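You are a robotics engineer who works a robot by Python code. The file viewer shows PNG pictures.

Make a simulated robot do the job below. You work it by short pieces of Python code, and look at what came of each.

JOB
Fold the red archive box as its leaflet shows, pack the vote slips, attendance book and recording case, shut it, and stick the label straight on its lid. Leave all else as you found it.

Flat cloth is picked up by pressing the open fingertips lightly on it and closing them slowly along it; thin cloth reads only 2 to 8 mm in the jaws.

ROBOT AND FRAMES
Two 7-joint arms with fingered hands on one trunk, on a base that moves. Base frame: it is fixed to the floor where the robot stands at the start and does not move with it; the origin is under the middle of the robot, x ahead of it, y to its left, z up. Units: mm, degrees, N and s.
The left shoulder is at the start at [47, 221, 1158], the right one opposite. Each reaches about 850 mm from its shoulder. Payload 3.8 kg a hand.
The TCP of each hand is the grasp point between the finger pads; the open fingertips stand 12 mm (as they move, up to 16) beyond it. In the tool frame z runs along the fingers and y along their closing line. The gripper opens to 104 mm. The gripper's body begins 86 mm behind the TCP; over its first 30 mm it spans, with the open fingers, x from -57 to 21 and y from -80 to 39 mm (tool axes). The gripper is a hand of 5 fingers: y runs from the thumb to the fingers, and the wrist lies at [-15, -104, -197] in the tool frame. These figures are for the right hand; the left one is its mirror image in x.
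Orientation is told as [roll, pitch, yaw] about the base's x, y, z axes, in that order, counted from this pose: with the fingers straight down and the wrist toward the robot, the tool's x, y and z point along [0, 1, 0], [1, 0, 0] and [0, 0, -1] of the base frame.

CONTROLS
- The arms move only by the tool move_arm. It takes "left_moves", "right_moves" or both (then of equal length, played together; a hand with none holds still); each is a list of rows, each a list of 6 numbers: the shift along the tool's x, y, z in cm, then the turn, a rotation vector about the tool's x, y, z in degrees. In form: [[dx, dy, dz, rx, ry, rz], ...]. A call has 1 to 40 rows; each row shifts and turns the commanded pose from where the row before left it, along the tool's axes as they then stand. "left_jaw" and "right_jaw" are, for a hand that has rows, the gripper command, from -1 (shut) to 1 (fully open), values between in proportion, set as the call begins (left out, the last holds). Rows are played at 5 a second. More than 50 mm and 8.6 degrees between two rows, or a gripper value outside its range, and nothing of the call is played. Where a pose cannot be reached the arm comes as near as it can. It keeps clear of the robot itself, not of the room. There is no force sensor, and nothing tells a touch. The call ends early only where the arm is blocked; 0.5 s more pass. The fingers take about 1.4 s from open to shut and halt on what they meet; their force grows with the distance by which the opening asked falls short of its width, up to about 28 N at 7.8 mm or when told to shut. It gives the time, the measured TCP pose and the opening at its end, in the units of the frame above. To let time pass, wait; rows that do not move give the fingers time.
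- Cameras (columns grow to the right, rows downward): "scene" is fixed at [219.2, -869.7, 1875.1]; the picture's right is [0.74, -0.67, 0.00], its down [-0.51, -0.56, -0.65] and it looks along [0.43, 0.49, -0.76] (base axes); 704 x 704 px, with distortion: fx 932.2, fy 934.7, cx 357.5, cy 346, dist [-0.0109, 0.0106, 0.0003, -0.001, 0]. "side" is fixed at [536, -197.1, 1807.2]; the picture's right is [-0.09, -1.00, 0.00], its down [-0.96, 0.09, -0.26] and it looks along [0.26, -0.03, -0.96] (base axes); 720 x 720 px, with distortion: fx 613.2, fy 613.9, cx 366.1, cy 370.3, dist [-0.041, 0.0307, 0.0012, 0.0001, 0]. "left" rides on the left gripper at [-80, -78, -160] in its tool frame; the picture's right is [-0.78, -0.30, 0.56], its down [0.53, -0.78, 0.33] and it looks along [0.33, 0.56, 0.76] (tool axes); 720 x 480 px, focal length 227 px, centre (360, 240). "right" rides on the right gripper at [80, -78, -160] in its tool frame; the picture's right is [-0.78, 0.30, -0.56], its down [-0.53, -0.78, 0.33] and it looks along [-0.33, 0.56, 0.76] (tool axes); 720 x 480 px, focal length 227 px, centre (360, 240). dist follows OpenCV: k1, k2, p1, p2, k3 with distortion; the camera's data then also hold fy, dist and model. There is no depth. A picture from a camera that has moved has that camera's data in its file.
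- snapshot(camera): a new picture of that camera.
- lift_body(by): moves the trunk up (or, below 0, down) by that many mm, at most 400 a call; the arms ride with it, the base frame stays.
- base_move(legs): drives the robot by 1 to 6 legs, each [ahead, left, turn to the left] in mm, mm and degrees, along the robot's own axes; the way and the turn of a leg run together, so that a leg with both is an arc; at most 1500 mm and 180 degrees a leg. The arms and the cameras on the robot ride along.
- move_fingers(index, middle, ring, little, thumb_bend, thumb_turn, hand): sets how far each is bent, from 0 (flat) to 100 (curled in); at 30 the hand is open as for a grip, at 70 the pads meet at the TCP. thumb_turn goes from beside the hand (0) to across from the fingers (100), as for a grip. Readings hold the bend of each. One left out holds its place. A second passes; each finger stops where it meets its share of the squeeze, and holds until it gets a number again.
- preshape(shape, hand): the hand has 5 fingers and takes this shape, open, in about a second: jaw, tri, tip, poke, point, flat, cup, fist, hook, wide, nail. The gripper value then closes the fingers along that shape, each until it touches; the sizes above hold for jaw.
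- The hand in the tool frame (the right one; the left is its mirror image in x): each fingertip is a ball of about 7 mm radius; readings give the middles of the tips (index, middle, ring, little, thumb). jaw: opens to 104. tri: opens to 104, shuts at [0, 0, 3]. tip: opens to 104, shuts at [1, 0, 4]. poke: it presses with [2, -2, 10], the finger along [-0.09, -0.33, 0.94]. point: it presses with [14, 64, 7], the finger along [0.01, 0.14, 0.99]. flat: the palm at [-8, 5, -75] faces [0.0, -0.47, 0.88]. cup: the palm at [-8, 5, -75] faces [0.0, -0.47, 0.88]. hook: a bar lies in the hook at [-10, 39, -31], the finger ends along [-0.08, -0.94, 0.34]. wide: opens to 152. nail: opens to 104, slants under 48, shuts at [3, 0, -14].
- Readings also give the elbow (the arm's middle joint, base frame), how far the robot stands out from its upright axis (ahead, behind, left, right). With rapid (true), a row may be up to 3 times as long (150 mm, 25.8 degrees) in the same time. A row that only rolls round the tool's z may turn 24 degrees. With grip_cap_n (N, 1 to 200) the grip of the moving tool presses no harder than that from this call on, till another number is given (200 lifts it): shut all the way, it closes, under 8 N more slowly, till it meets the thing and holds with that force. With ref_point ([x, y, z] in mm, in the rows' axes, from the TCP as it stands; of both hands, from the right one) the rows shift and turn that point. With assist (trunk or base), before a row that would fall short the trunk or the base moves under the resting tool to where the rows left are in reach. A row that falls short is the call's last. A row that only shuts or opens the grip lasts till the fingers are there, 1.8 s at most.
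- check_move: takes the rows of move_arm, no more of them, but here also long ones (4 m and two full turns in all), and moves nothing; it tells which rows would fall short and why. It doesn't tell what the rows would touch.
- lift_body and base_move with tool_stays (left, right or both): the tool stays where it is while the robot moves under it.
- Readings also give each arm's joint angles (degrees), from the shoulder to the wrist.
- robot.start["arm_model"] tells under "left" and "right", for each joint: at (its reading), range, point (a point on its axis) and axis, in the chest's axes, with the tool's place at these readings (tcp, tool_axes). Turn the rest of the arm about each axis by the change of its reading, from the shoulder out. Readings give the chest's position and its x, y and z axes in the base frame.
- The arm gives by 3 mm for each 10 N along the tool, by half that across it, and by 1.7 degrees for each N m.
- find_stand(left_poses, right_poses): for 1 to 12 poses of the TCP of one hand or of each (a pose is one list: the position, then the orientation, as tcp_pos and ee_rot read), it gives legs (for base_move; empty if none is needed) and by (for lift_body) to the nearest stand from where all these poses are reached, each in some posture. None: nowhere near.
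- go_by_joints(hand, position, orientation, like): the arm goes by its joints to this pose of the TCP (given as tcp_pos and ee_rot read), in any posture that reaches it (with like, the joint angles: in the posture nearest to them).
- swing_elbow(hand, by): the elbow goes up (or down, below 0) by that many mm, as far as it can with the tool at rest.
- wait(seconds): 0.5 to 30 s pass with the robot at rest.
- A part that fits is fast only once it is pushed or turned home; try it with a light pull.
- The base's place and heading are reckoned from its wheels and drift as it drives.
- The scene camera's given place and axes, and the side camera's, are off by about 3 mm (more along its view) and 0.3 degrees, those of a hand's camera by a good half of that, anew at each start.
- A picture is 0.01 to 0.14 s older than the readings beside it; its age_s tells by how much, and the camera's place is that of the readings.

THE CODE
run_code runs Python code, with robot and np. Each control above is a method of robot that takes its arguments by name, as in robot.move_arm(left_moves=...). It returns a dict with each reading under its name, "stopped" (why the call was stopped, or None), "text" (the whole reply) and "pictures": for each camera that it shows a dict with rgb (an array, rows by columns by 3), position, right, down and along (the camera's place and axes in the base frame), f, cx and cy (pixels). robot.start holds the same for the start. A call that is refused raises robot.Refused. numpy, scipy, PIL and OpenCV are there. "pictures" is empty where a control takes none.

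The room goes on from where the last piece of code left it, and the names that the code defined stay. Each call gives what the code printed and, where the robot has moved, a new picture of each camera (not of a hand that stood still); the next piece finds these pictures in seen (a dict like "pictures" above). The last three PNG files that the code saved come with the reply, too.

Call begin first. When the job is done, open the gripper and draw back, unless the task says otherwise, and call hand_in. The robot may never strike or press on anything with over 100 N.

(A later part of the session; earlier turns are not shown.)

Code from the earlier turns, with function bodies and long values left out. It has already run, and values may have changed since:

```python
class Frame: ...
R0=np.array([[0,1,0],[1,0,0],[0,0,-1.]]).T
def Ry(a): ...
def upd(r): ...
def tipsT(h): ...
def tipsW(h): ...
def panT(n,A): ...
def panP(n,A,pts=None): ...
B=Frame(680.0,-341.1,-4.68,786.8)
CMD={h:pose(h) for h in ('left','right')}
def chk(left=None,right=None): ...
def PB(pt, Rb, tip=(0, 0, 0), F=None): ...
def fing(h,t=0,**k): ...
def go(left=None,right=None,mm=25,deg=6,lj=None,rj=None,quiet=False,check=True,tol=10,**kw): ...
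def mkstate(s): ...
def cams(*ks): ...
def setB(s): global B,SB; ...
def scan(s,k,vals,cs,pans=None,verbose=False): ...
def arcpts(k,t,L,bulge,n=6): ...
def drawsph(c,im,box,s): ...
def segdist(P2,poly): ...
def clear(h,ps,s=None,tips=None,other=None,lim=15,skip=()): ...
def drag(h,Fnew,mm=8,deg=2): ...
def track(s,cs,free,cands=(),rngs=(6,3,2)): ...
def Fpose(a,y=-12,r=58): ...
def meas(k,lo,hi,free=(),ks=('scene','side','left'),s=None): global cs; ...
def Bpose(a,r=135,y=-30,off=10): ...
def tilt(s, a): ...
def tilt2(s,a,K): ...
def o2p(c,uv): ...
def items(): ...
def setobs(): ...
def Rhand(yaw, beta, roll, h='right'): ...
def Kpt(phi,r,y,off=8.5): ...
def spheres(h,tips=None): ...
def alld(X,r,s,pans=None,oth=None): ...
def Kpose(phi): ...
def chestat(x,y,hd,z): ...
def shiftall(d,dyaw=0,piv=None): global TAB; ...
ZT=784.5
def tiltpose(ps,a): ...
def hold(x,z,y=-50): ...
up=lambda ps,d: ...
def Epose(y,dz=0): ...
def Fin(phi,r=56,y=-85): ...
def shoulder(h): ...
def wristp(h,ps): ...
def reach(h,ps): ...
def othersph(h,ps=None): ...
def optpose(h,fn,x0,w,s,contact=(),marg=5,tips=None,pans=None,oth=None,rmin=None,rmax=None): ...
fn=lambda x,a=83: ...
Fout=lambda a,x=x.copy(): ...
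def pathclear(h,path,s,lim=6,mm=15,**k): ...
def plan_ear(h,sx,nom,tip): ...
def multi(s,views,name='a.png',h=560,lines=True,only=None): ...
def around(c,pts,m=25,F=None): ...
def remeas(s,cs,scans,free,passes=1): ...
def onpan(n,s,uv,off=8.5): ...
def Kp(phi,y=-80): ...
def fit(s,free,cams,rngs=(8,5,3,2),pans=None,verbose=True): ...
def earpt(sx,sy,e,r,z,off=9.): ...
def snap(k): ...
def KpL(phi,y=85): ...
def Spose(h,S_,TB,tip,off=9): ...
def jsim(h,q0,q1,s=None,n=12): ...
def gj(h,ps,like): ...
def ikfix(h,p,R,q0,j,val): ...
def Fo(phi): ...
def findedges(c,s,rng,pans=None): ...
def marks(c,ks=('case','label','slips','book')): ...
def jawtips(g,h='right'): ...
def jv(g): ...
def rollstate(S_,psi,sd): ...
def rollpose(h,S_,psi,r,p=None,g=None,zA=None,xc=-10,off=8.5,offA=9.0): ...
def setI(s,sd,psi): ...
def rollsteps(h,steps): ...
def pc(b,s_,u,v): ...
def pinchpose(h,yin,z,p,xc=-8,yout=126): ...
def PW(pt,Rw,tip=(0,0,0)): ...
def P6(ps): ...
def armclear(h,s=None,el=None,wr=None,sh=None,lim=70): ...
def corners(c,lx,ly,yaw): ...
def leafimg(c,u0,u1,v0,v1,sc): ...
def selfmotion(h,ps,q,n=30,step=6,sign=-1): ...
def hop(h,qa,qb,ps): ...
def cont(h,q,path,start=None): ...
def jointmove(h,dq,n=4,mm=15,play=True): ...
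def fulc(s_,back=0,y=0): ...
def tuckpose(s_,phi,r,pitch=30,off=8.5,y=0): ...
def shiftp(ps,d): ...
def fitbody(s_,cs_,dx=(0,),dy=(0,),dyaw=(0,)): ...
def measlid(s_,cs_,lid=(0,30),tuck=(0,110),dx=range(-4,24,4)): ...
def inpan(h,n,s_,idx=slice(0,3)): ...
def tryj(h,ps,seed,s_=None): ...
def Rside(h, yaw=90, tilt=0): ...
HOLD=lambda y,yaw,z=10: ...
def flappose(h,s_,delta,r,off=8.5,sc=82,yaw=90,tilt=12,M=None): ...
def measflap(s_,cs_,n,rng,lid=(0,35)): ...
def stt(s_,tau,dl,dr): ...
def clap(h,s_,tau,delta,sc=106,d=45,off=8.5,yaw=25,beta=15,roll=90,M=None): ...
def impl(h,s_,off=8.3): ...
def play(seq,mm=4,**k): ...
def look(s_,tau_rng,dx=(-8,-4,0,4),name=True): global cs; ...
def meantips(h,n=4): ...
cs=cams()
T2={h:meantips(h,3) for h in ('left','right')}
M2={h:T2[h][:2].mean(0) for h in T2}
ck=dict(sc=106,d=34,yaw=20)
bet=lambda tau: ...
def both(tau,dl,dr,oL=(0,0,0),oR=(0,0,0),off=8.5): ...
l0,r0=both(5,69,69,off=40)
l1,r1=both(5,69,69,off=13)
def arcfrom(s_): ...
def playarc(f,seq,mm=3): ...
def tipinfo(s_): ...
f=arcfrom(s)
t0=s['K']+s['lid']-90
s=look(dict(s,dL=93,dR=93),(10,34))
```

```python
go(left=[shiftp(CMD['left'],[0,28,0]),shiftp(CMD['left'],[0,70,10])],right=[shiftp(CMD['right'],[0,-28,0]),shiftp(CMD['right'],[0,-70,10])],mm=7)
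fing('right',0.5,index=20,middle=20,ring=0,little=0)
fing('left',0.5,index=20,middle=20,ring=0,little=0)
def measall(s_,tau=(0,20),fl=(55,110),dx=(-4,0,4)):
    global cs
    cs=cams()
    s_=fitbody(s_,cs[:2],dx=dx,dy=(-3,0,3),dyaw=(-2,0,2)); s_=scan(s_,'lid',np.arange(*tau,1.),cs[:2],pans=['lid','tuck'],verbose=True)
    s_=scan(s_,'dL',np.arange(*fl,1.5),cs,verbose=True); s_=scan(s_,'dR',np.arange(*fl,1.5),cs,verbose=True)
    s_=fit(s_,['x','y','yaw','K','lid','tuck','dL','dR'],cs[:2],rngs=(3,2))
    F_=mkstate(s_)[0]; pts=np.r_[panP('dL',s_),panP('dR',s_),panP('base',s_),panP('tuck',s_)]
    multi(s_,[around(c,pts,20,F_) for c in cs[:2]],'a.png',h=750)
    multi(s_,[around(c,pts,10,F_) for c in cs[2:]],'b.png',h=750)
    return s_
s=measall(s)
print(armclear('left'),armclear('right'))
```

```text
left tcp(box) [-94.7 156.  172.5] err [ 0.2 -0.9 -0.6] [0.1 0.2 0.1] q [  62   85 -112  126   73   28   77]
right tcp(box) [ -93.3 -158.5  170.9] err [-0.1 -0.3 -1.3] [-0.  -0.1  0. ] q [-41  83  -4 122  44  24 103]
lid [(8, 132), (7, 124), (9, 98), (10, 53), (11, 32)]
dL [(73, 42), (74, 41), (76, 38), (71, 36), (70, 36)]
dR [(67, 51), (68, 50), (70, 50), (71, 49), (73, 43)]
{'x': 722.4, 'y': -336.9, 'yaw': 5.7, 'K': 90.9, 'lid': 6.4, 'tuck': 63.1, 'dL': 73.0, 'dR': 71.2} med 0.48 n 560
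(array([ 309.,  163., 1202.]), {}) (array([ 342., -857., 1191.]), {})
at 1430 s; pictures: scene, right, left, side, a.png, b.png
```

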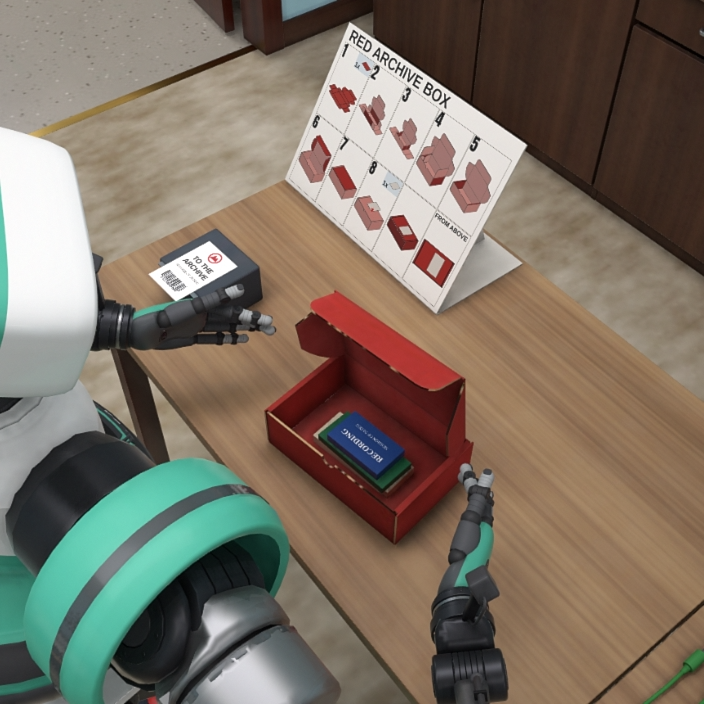

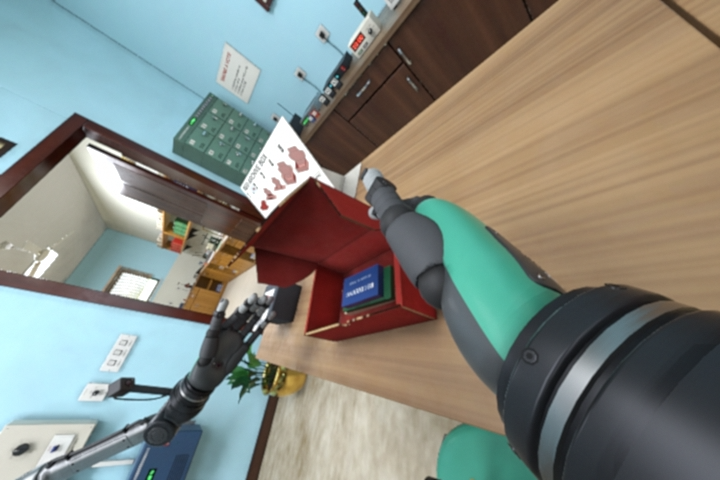

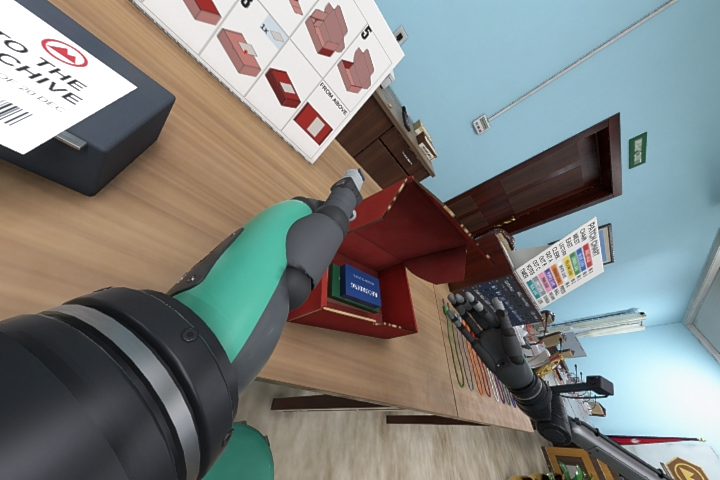

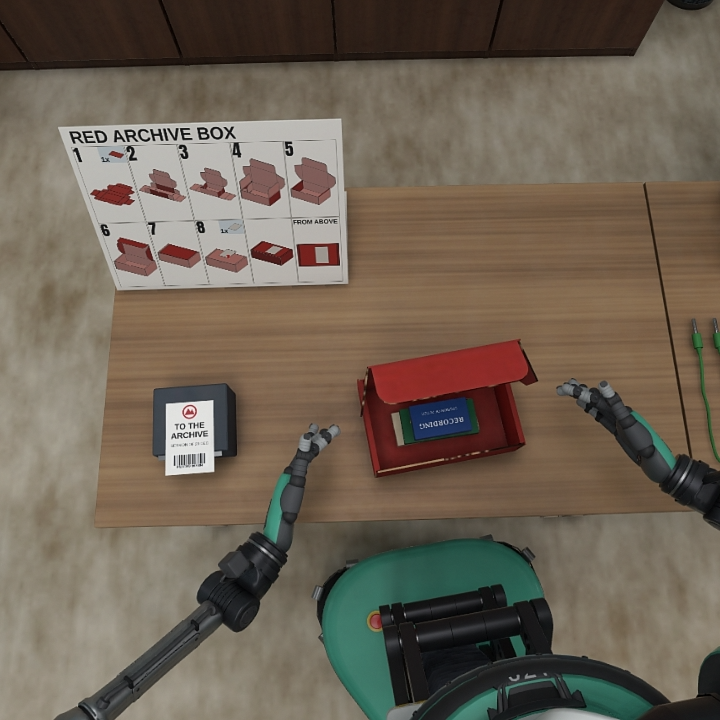

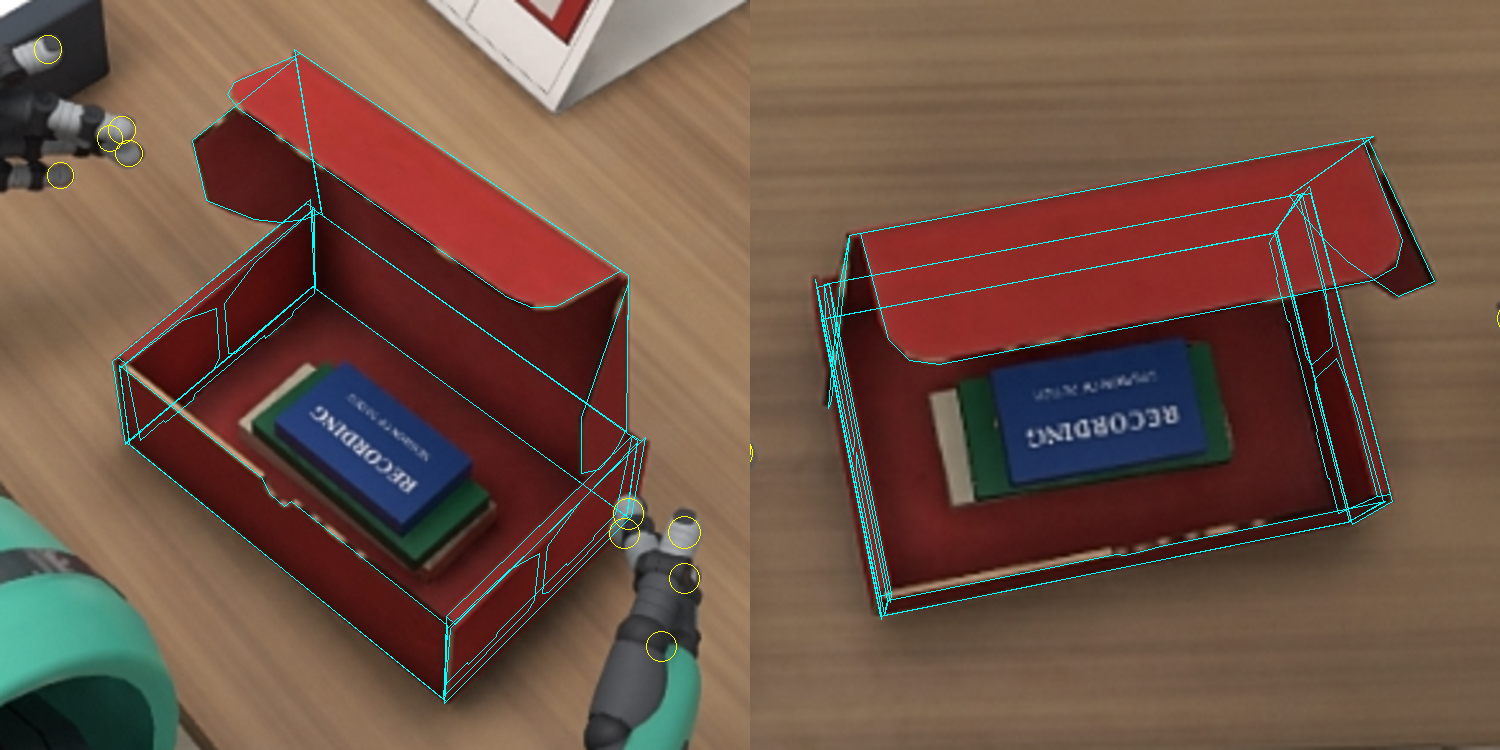

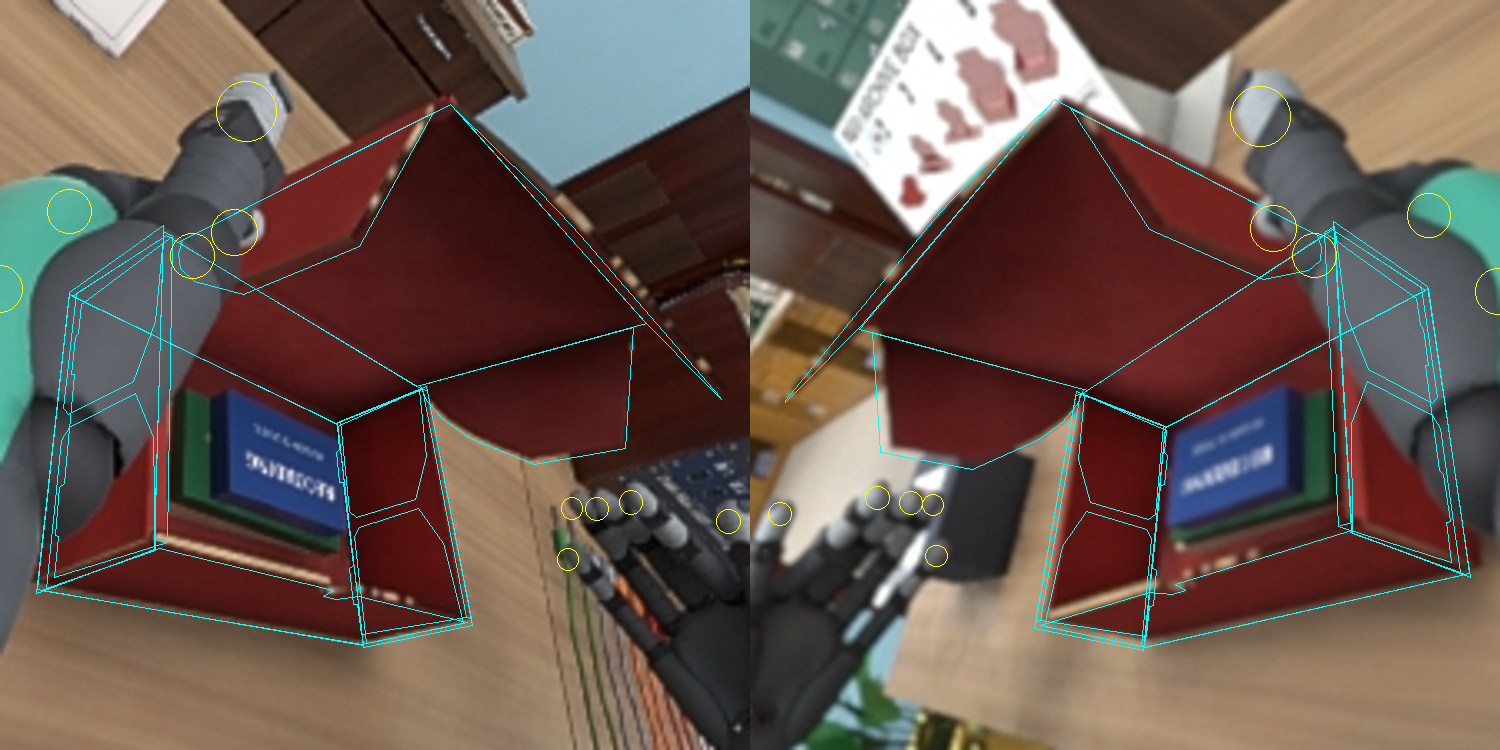

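```python
setB(s)
T2={h:tipsT(h).copy() for h in ('left','right')}; M2={h:T2[h][:2].mean(0) for h in T2}; print(M2)
ck=dict(sc=92,d=44,yaw=28)
bet=lambda tau: 6
TA=7
for a in [(TA,72,72),(TA,95,95),(TA,118,118)]:
    l,r=both(*a); st=stt(SB,*a)
    print(a,round(reach('left',l)),round(reach('right',r)),clear('right',r,st,lim=25,other=l),clear('left',l,st,lim=25,other=r))
l0,r0=both(TA,73,71,off=35); l1,r1=both(TA,73,71,off=13)
w1=pathclear('left',[l0,l1],SB,lim=20); w2=pathclear('right',[r0,r1],SB,lim=20)
assert min(v[1] for v in list(w1.values())+list(w2.values()))>1
go(left=l0,right=r0,mm=12,quiet=True); go(left=l1,right=r1,mm=8,quiet=True)
play([(TA,76,74),(TA,90,89),(TA,104,104),(TA,115,117)],mm=4)
print(impl('left',SB),impl('right',SB))
s1=look(dict(SB,dL=112,dR=112),(0,14),dx=(-4,0,4,8)); print(impl('left',s1),impl('right',s1))
```

```text
{'left': array([ 2.1, 74.3, -0.9]), 'right': array([-1.6, 74. , -1.9])}
(7, 72, 72) 385 408 {'dR': ('tip1', -0.5)} {'dL': ('tip1', -0.1)}
(7, 95, 95) 379 400 {'dR': ('tip1', -0.7)} {'dL': ('tip1', -0.5)}
(7, 118, 118) 378 396 {'lid': ('tip2', 19.5), 'dR': ('tip1', -0.7)} {'lid': ('tip2', 20.9), 'dL': ('tip1', -0.7)}
path {'dL': ('tip1', 4.5)} reach 355 394
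path {'dR': ('tip1', 4.3)} reach 369 422
left tcp(box) [-54.8  95.7 167. ] err [ 0.   0.3 -0.4] [ 0.4 -0.1  0.2] q [  63   70 -110  118   73   32   75]
right tcp(box) [-54.4 -93.4 165.3] err [-0.2 -0.4 -1.6] [-0.1  0.1 -0.1] q [  2  67 -39 113   9  23 129]
(np.float64(114.0), [92.5, 45.6], [[0.0, 0.0, 0.0], [-0.1, -4.4, 1.0]]) (np.float64(115.0), [90.4, 42.8], [[0.2, -0.1, 0.4], [-0.3, 1.5, -3.2]])
lid [(1, 129), (2, 110), (3, 74), (4, 28), (0, 28)]
{'x': 723.6, 'y': -335.5, 'yaw': 5.2, 'K': 88.0, 'lid': 5.3, 'tuck': 61.3, 'dL': 108.8, 'dR': 115.0} med 0.44 n 530
(np.float64(110.0), [89.4, 58.0], [[0.0, 0.0, 0.0], [-0.1, -4.4, 1.0]]) (np.float64(109.0), [87.4, 53.1], [[0.2, -0.1, 0.4], [-0.3, 1.5, -3.2]])
at 1437 s; pictures: scene, right, left, side, a.png, b.png
```

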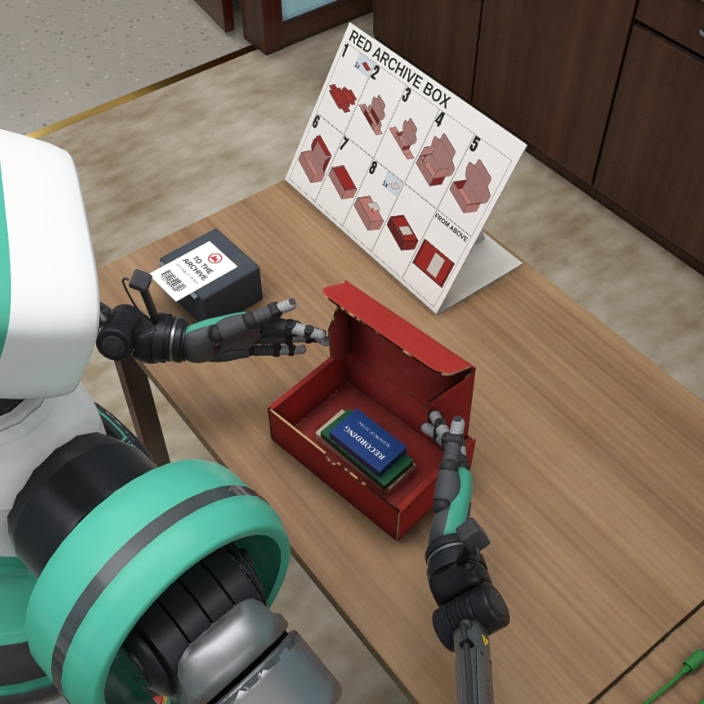

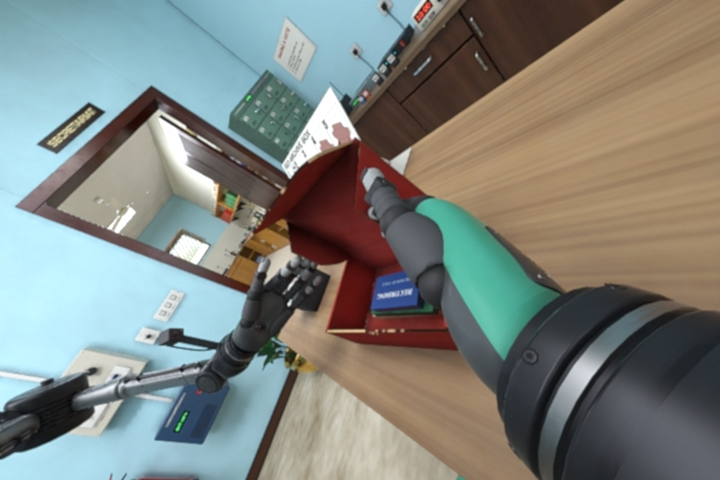

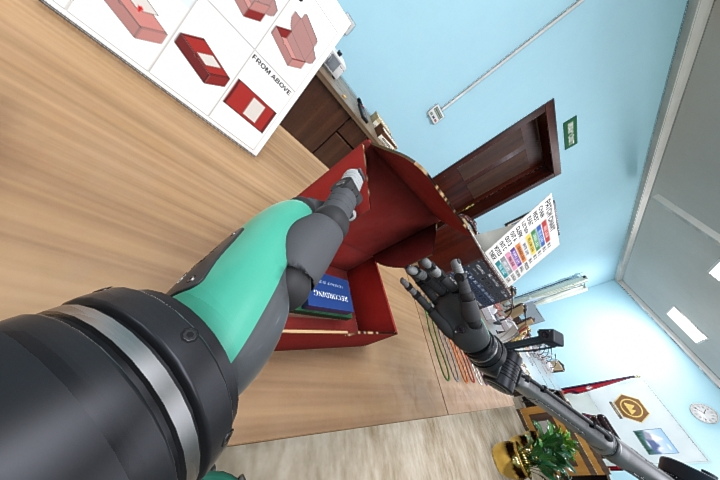

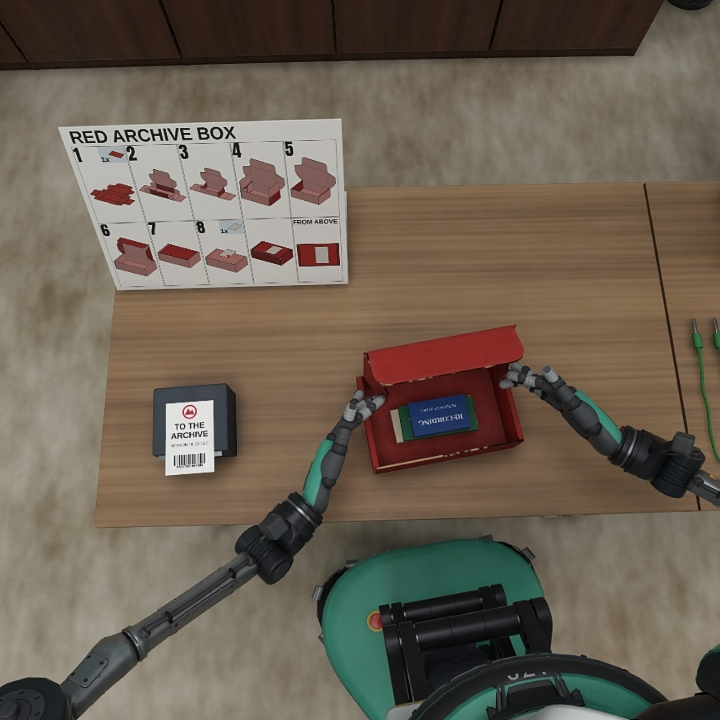

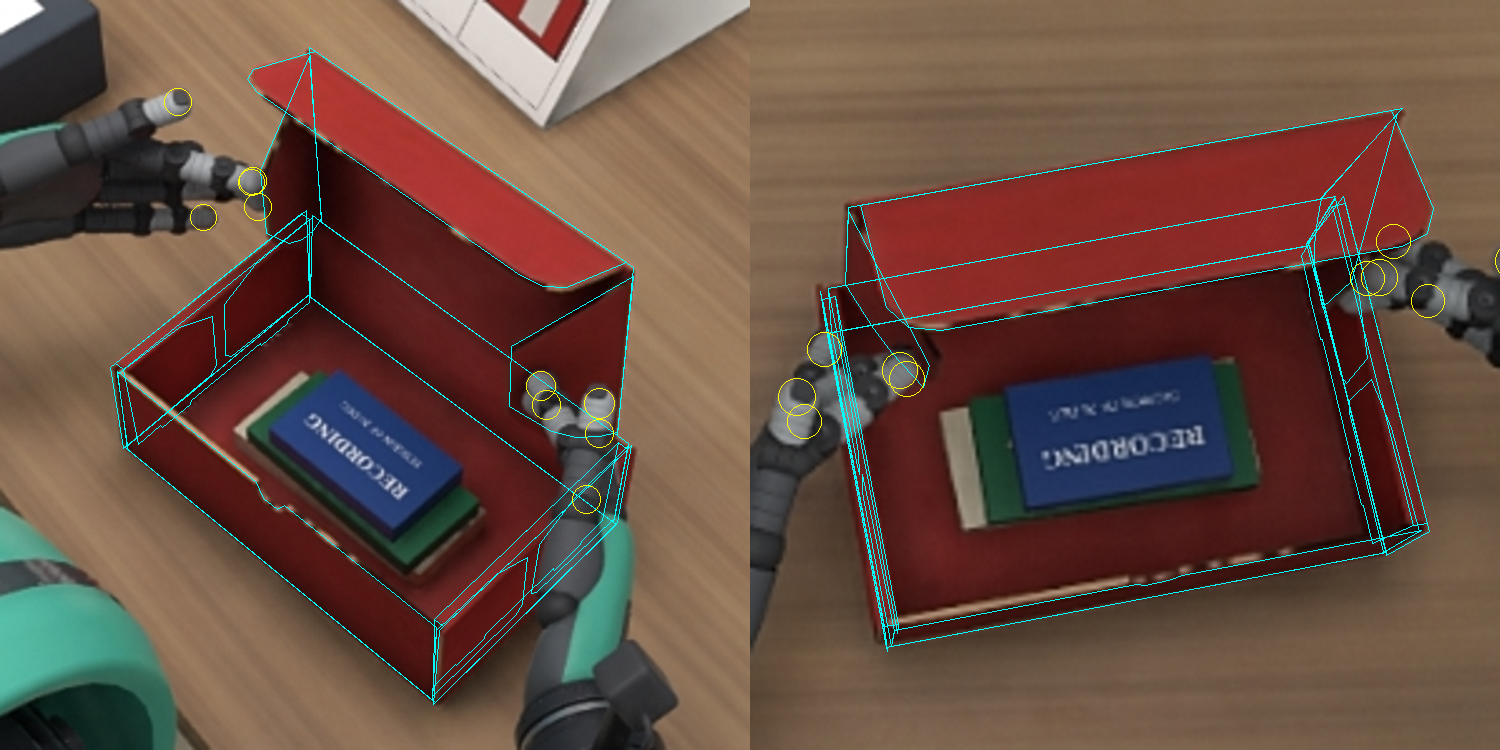

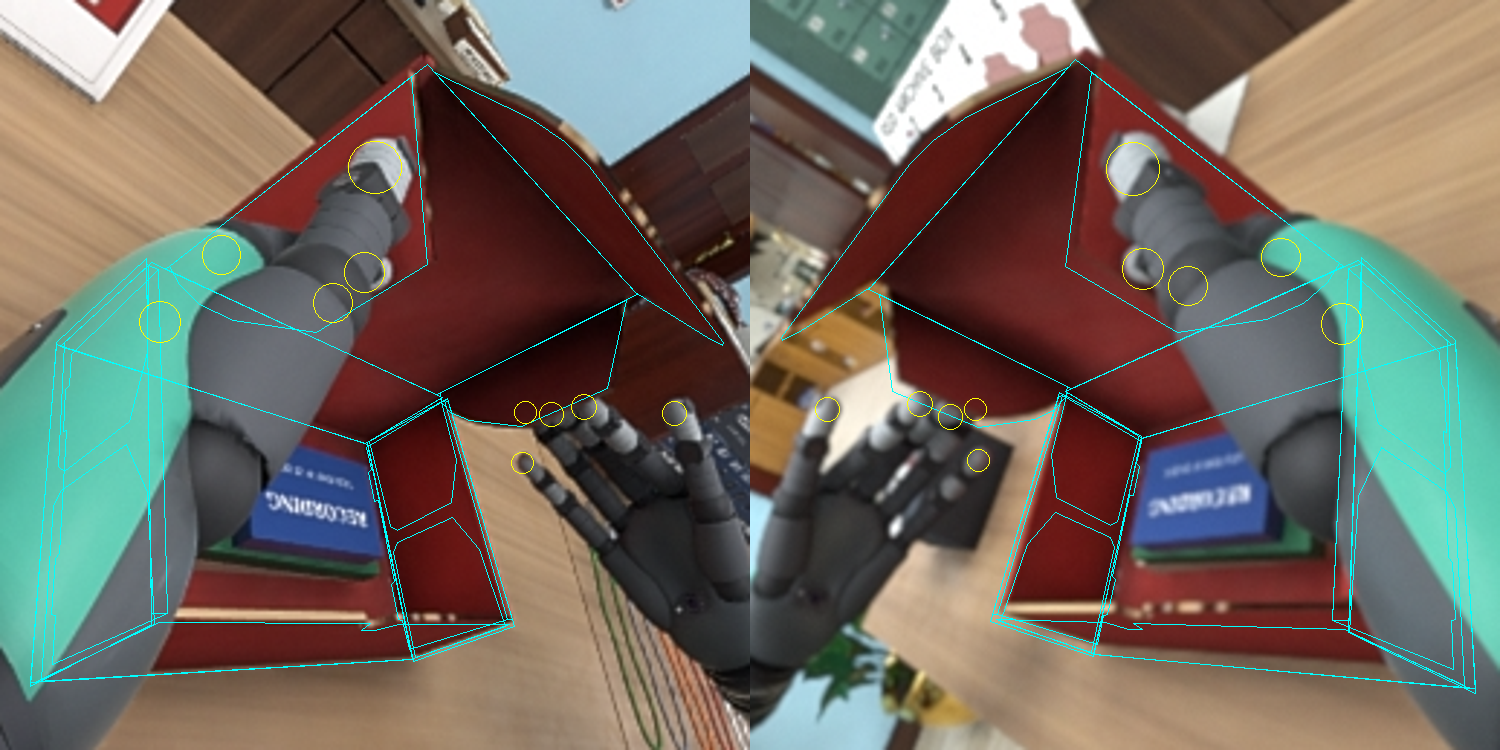

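```python
upd(robot.wait(seconds=6))
play([(TA,104,104),(TA,90,90),(TA,76,76)],mm=3)
l0,r0=both(TA,73,71,off=30); go(left=l0,right=r0,mm=8,quiet=True)
s=measall(s1,fl=(70,112))
```

```text
left tcp(box) [-52.5 124.3 166.7] err [-0.4 -0.9 -1.1] [ 0.3 -0.2  0.2] q [  65   73 -112  116   65   33   84]
right tcp(box) [ -51.8 -125.4  166.5] err [-0.1 -1.1 -0.7] [0.  0.1 0.1] q [  1  71 -38 110  11  28 130]
lid [(2, 126), (3, 123), (1, 80), (4, 74), (15, 28)]
dL [(110, 13), (107, 12), (86, 12), (85, 12), (83, 11)]
dR [(110, 15), (101, 14), (107, 13), (106, 13), (109, 12)]
{'x': 737.5, 'y': -338.1, 'yaw': 5.9, 'K': 83.2, 'lid': 10.5, 'tuck': 62.2, 'dL': 105.2, 'dR': 106.8} med 0.52 n 392
at 1448 s; pictures: scene, right, left, side, a.png, b.png
```

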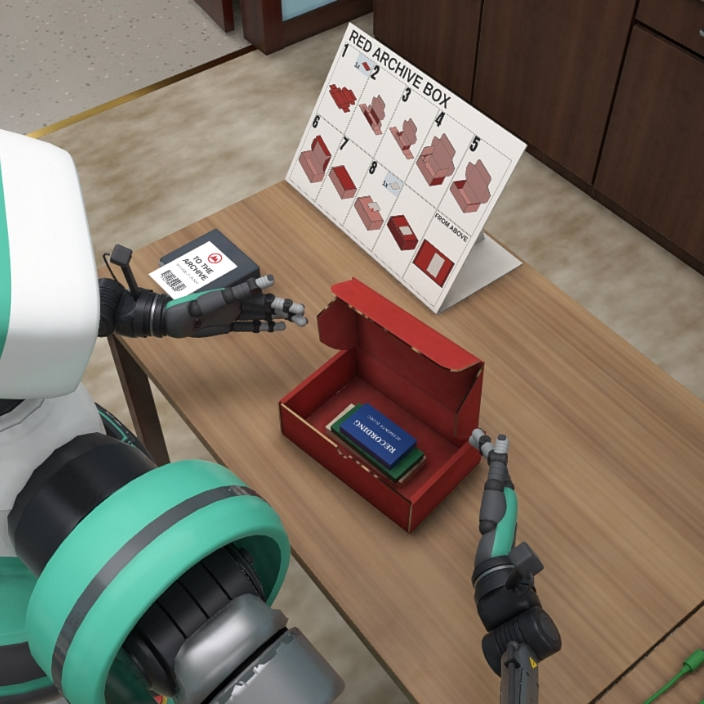

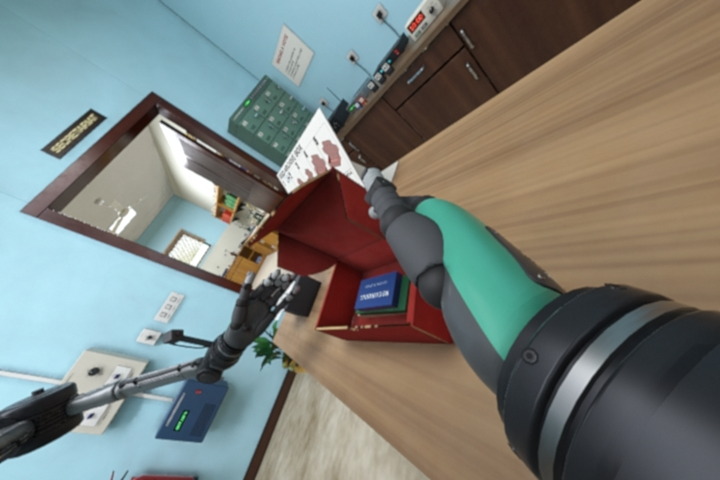

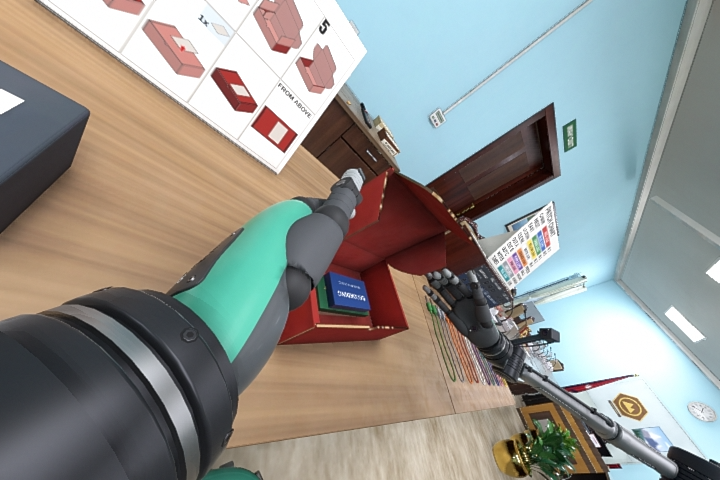

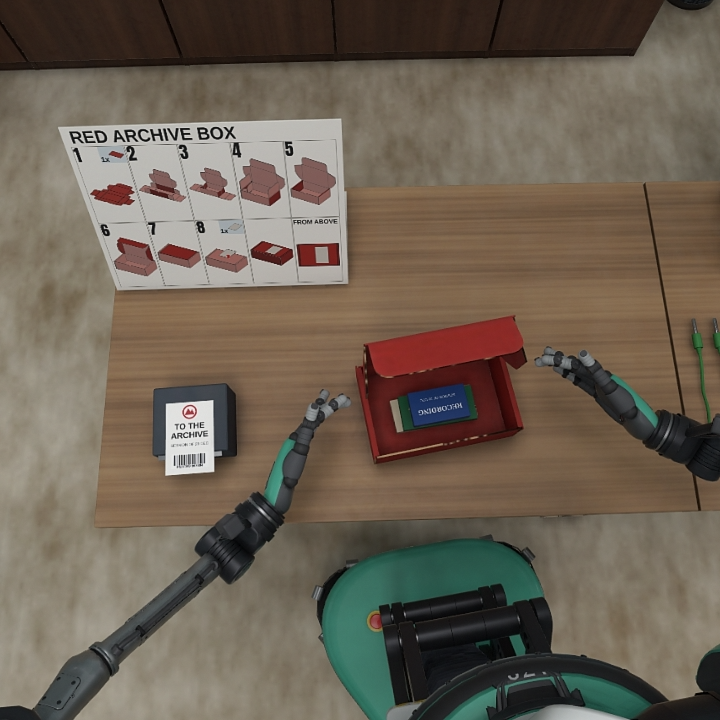

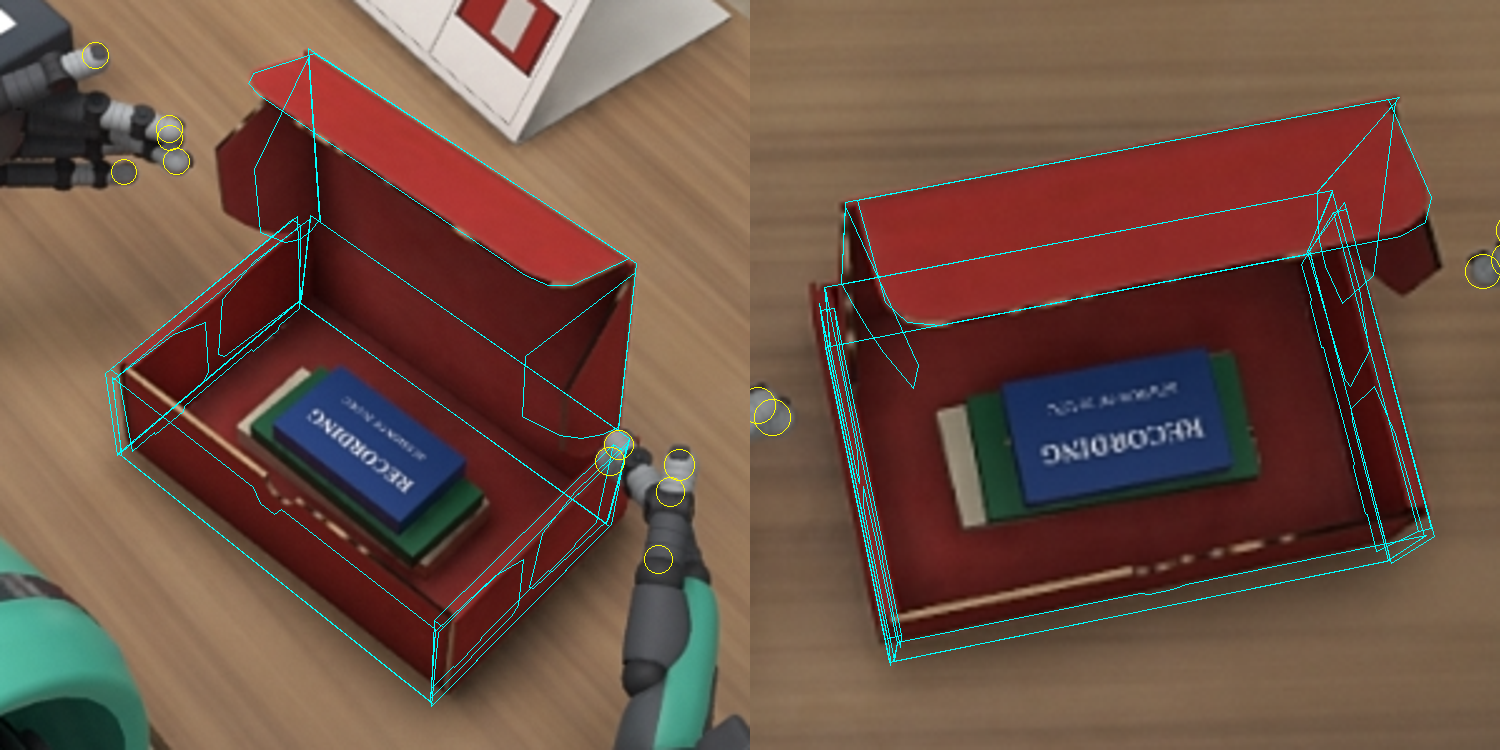

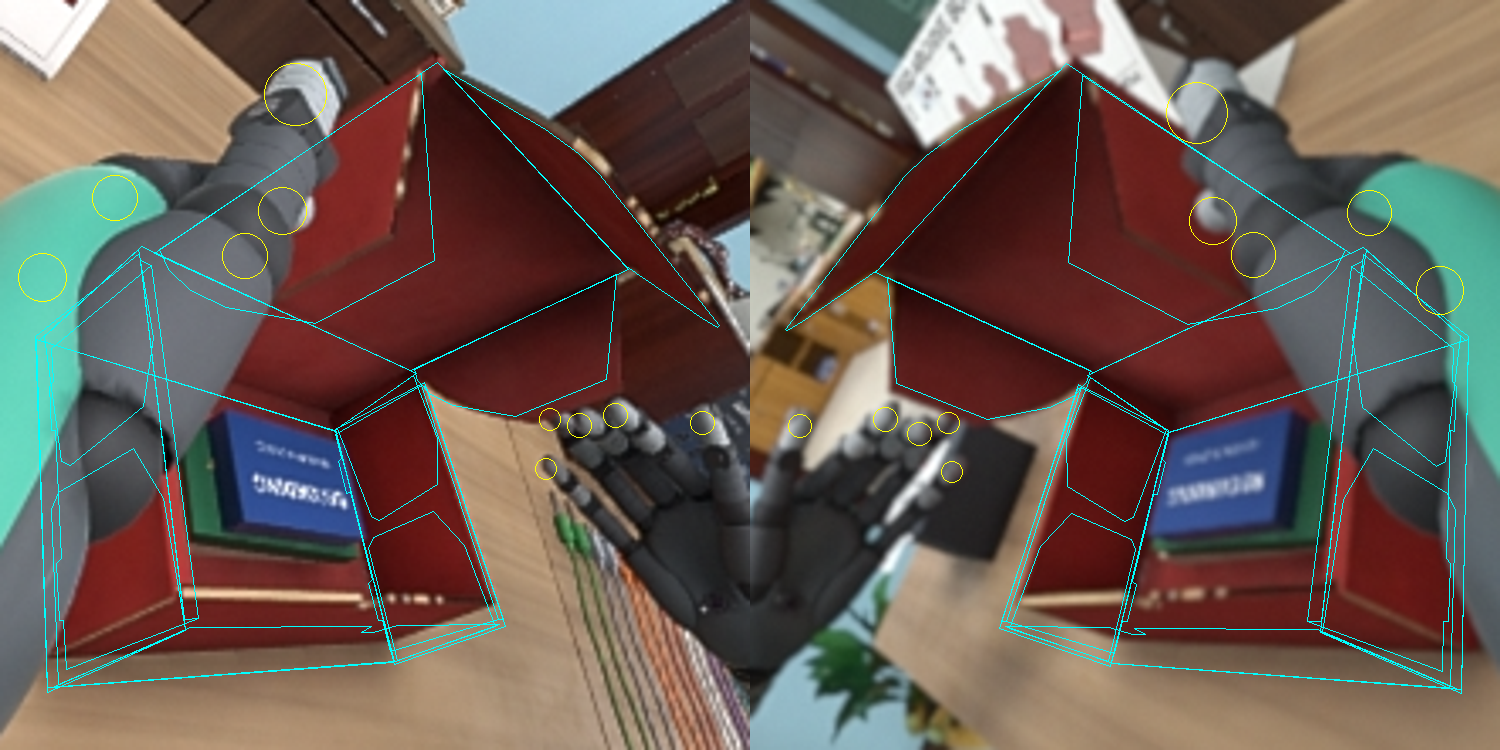

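```python
def refit(s_,cs,tau=(0,20),fl=(55,110),dx=(-4,0,4),dy=(-3,0,3),dyaw=(-2,0,2),tuck=None):
    s_=dict(s_,K=90.)
    s_=fitbody(s_,cs[:2],dx=dx,dy=dy,dyaw=dyaw); s_=scan(s_,'lid',np.arange(*tau,1.),cs[:2],pans=['lid','tuck'] if tuck is None else ['lid','dL','dR'],verbose=True)
    if tuck: s_=scan(s_,'tuck',np.arange(*tuck,1.5),cs,verbose=True)
    if fl: s_=scan(s_,'dL',np.arange(*fl,1.5),cs,verbose=True); s_=scan(s_,'dR',np.arange(*fl,1.5),cs,verbose=True)
    s_=fit(s_,['x','y','yaw','lid','tuck']+(['dL','dR'] if fl else []),cs[:2],rngs=(3,2))
    F_=mkstate(s_)[0]; pts=np.r_[panP('dL',s_),panP('dR',s_),panP('base',s_),panP('tuck',s_)]
    multi(s_,[around(c,pts,20,F_) for c in cs[:2]],'a.png',h=750)
    multi(s_,[around(c,pts,10,F_) for c in cs[2:]],'b.png',h=750)
    return s_
s=refit(dict(s,lid=6),cs,dx=range(0,20,3),fl=(65,100))
```

```text
lid [(4, 135), (5, 124), (6, 83), (3, 39), (7, 38)]
dL [(83, 36), (84, 34), (81, 34), (86, 33), (87, 30)]
dR [(83, 46), (81, 46), (80, 45), (78, 44), (86, 44)]
{'x': 746.0, 'y': -337.1, 'yaw': 6.4, 'lid': 3.9, 'tuck': 62.0, 'dL': 81.3, 'dR': 81.8} med 0.48 n 585
at 1448 s; pictures: a.png, b.png
```

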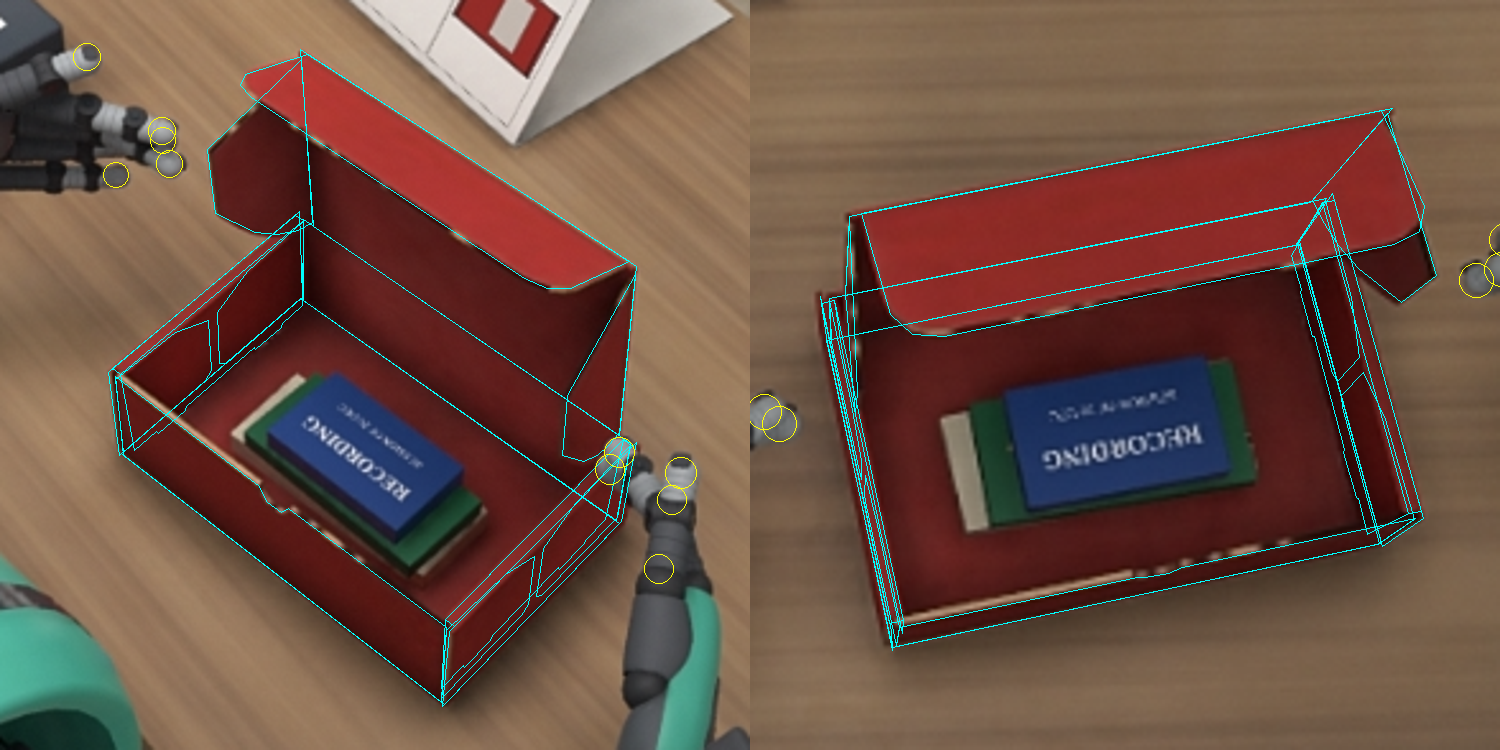

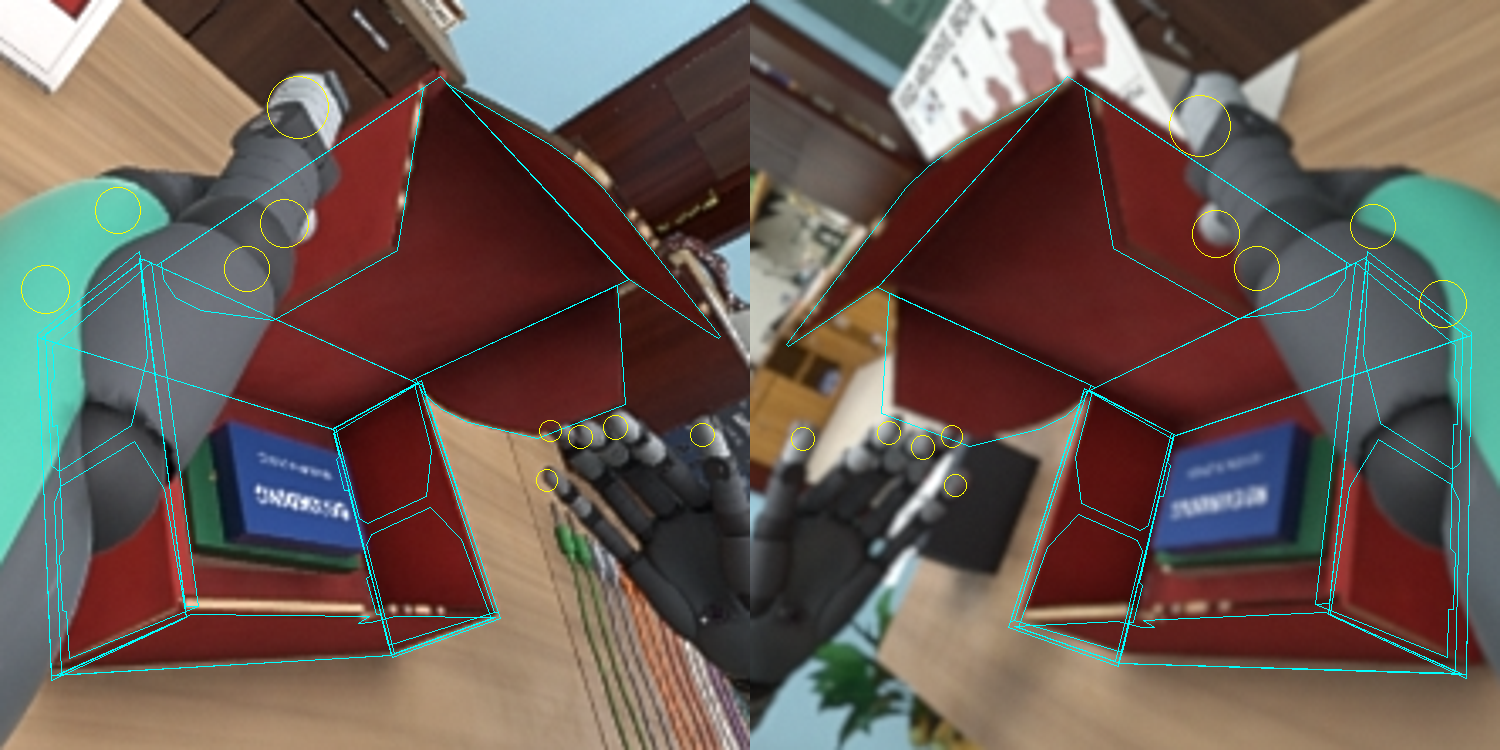

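```python
go(left=shiftp(CMD['left'],[0,75,10]),right=shiftp(CMD['right'],[0,-75,10]),mm=15)
setB(s)
print(clear('left',CMD['left'],SB,lim=90),clear('right',CMD['right'],SB,lim=90))
G=24.5
def pinchflap(h,s_,y,sc=100,g=G,gap=9.5,yaw=90,tilt=8):
    # finger tips 'gap' behind the lid's mid-plane, at |y|=y
    sy=-1 if h=='right' else 1
    P=onpan('lid',s_,(147+sc,sy*y),gap); t=jawtips(g,h)
    return PB(P,Ry(-(s_['K']+s_['lid']-90))@Rside(h,yaw,tilt),[0,g,3.5])
def thumbimpl(h,s_,tip=None,off=8.6):
    n='dR' if h=='right' else 'dL'; F_=mkstate(s_)[0]; X=F_.l(tipsW(h)[4] if tip is None else tip)
    def q(de): Ti=np.linalg.inv(panT(n,dict(s_,**{n:de}))); return Ti[:3,:3]@X+Ti[:3,3]
    b=min(np.arange(50,150,.5),key=lambda de:abs(q(de)[2]+off)); v=q(b); return float(b),round(v[0]-147),round(abs(v[1])-107.5)
for y in (150,125,110,100,95,90):
    out=[]
    for h in ('left','right'):
        ps=pinchflap(h,SB,y); tp=ps[0]+ps[1]@jawtips(G,h)[4]; de=thumbimpl(h,SB,tp)
        st=dict(SB,dL=max(81,de[0]),dR=max(81,de[0]))
        out+=[de,round(reach(h,ps)),clear(h,ps,st,tips=jawtips(G,h),lim=20)]
    print(y,*out)
```

```text
left tcp(box) [-44.  222.8 180.1] err [ 0.8 -0.1  1.4] [ 0.3 -0.2  0.1] q [  70   84 -115  110   41   40  111]
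right tcp(box) [ -44.1 -222.6  177.6] err [-1.1  0.5 -0.7] [0.  0.1 0.1] q [  0  80 -36 100  15  44 134]
{'disp': ('f3', 71.1), 'label': ('palm', 81.6)} {}
150 (50.5, 100, 58) 473 {} (50.5, 100, 58) 506 {}
125 (76.5, 100, 43) 469 {'lid': ('tip0', 11.8), 'dL': ('tip4', 3.8)} (76.5, 100, 43) 498 {'lid': ('tip0', 11.8), 'dR': ('tip4', 3.8)}
110 (97.5, 100, 39) 467 {'lid': ('tip0', 1.9), 'dL': ('tip4', 0.3)} (97.5, 100, 39) 494 {'lid': ('tip0', 1.9), 'dR': ('tip4', 0.3)}
100 (112.0, 100, 39) 466 {'lid': ('tip0', 1.7), 'dL': ('tip4', 0.5)} (112.0, 100, 39) 492 {'lid': ('tip0', 1.7), 'dR': ('tip4', 0.5)}
95 (118.5, 100, 40) 466 {'lid': ('tip0', 1.7), 'dL': ('tip4', 0.4)} (118.5, 100, 40) 490 {'lid': ('tip0', 1.7), 'dR': ('tip4', 0.4)}
90 (124.5, 100, 42) 465 {'lid': ('tip0', 1.7), 'dL': ('tip4', 0.5)} (124.5, 100, 42) 489 {'lid': ('tip0', 1.7), 'dR': ('tip4', 0.5)}
at 1450 s; pictures: scene, right, left, side
```

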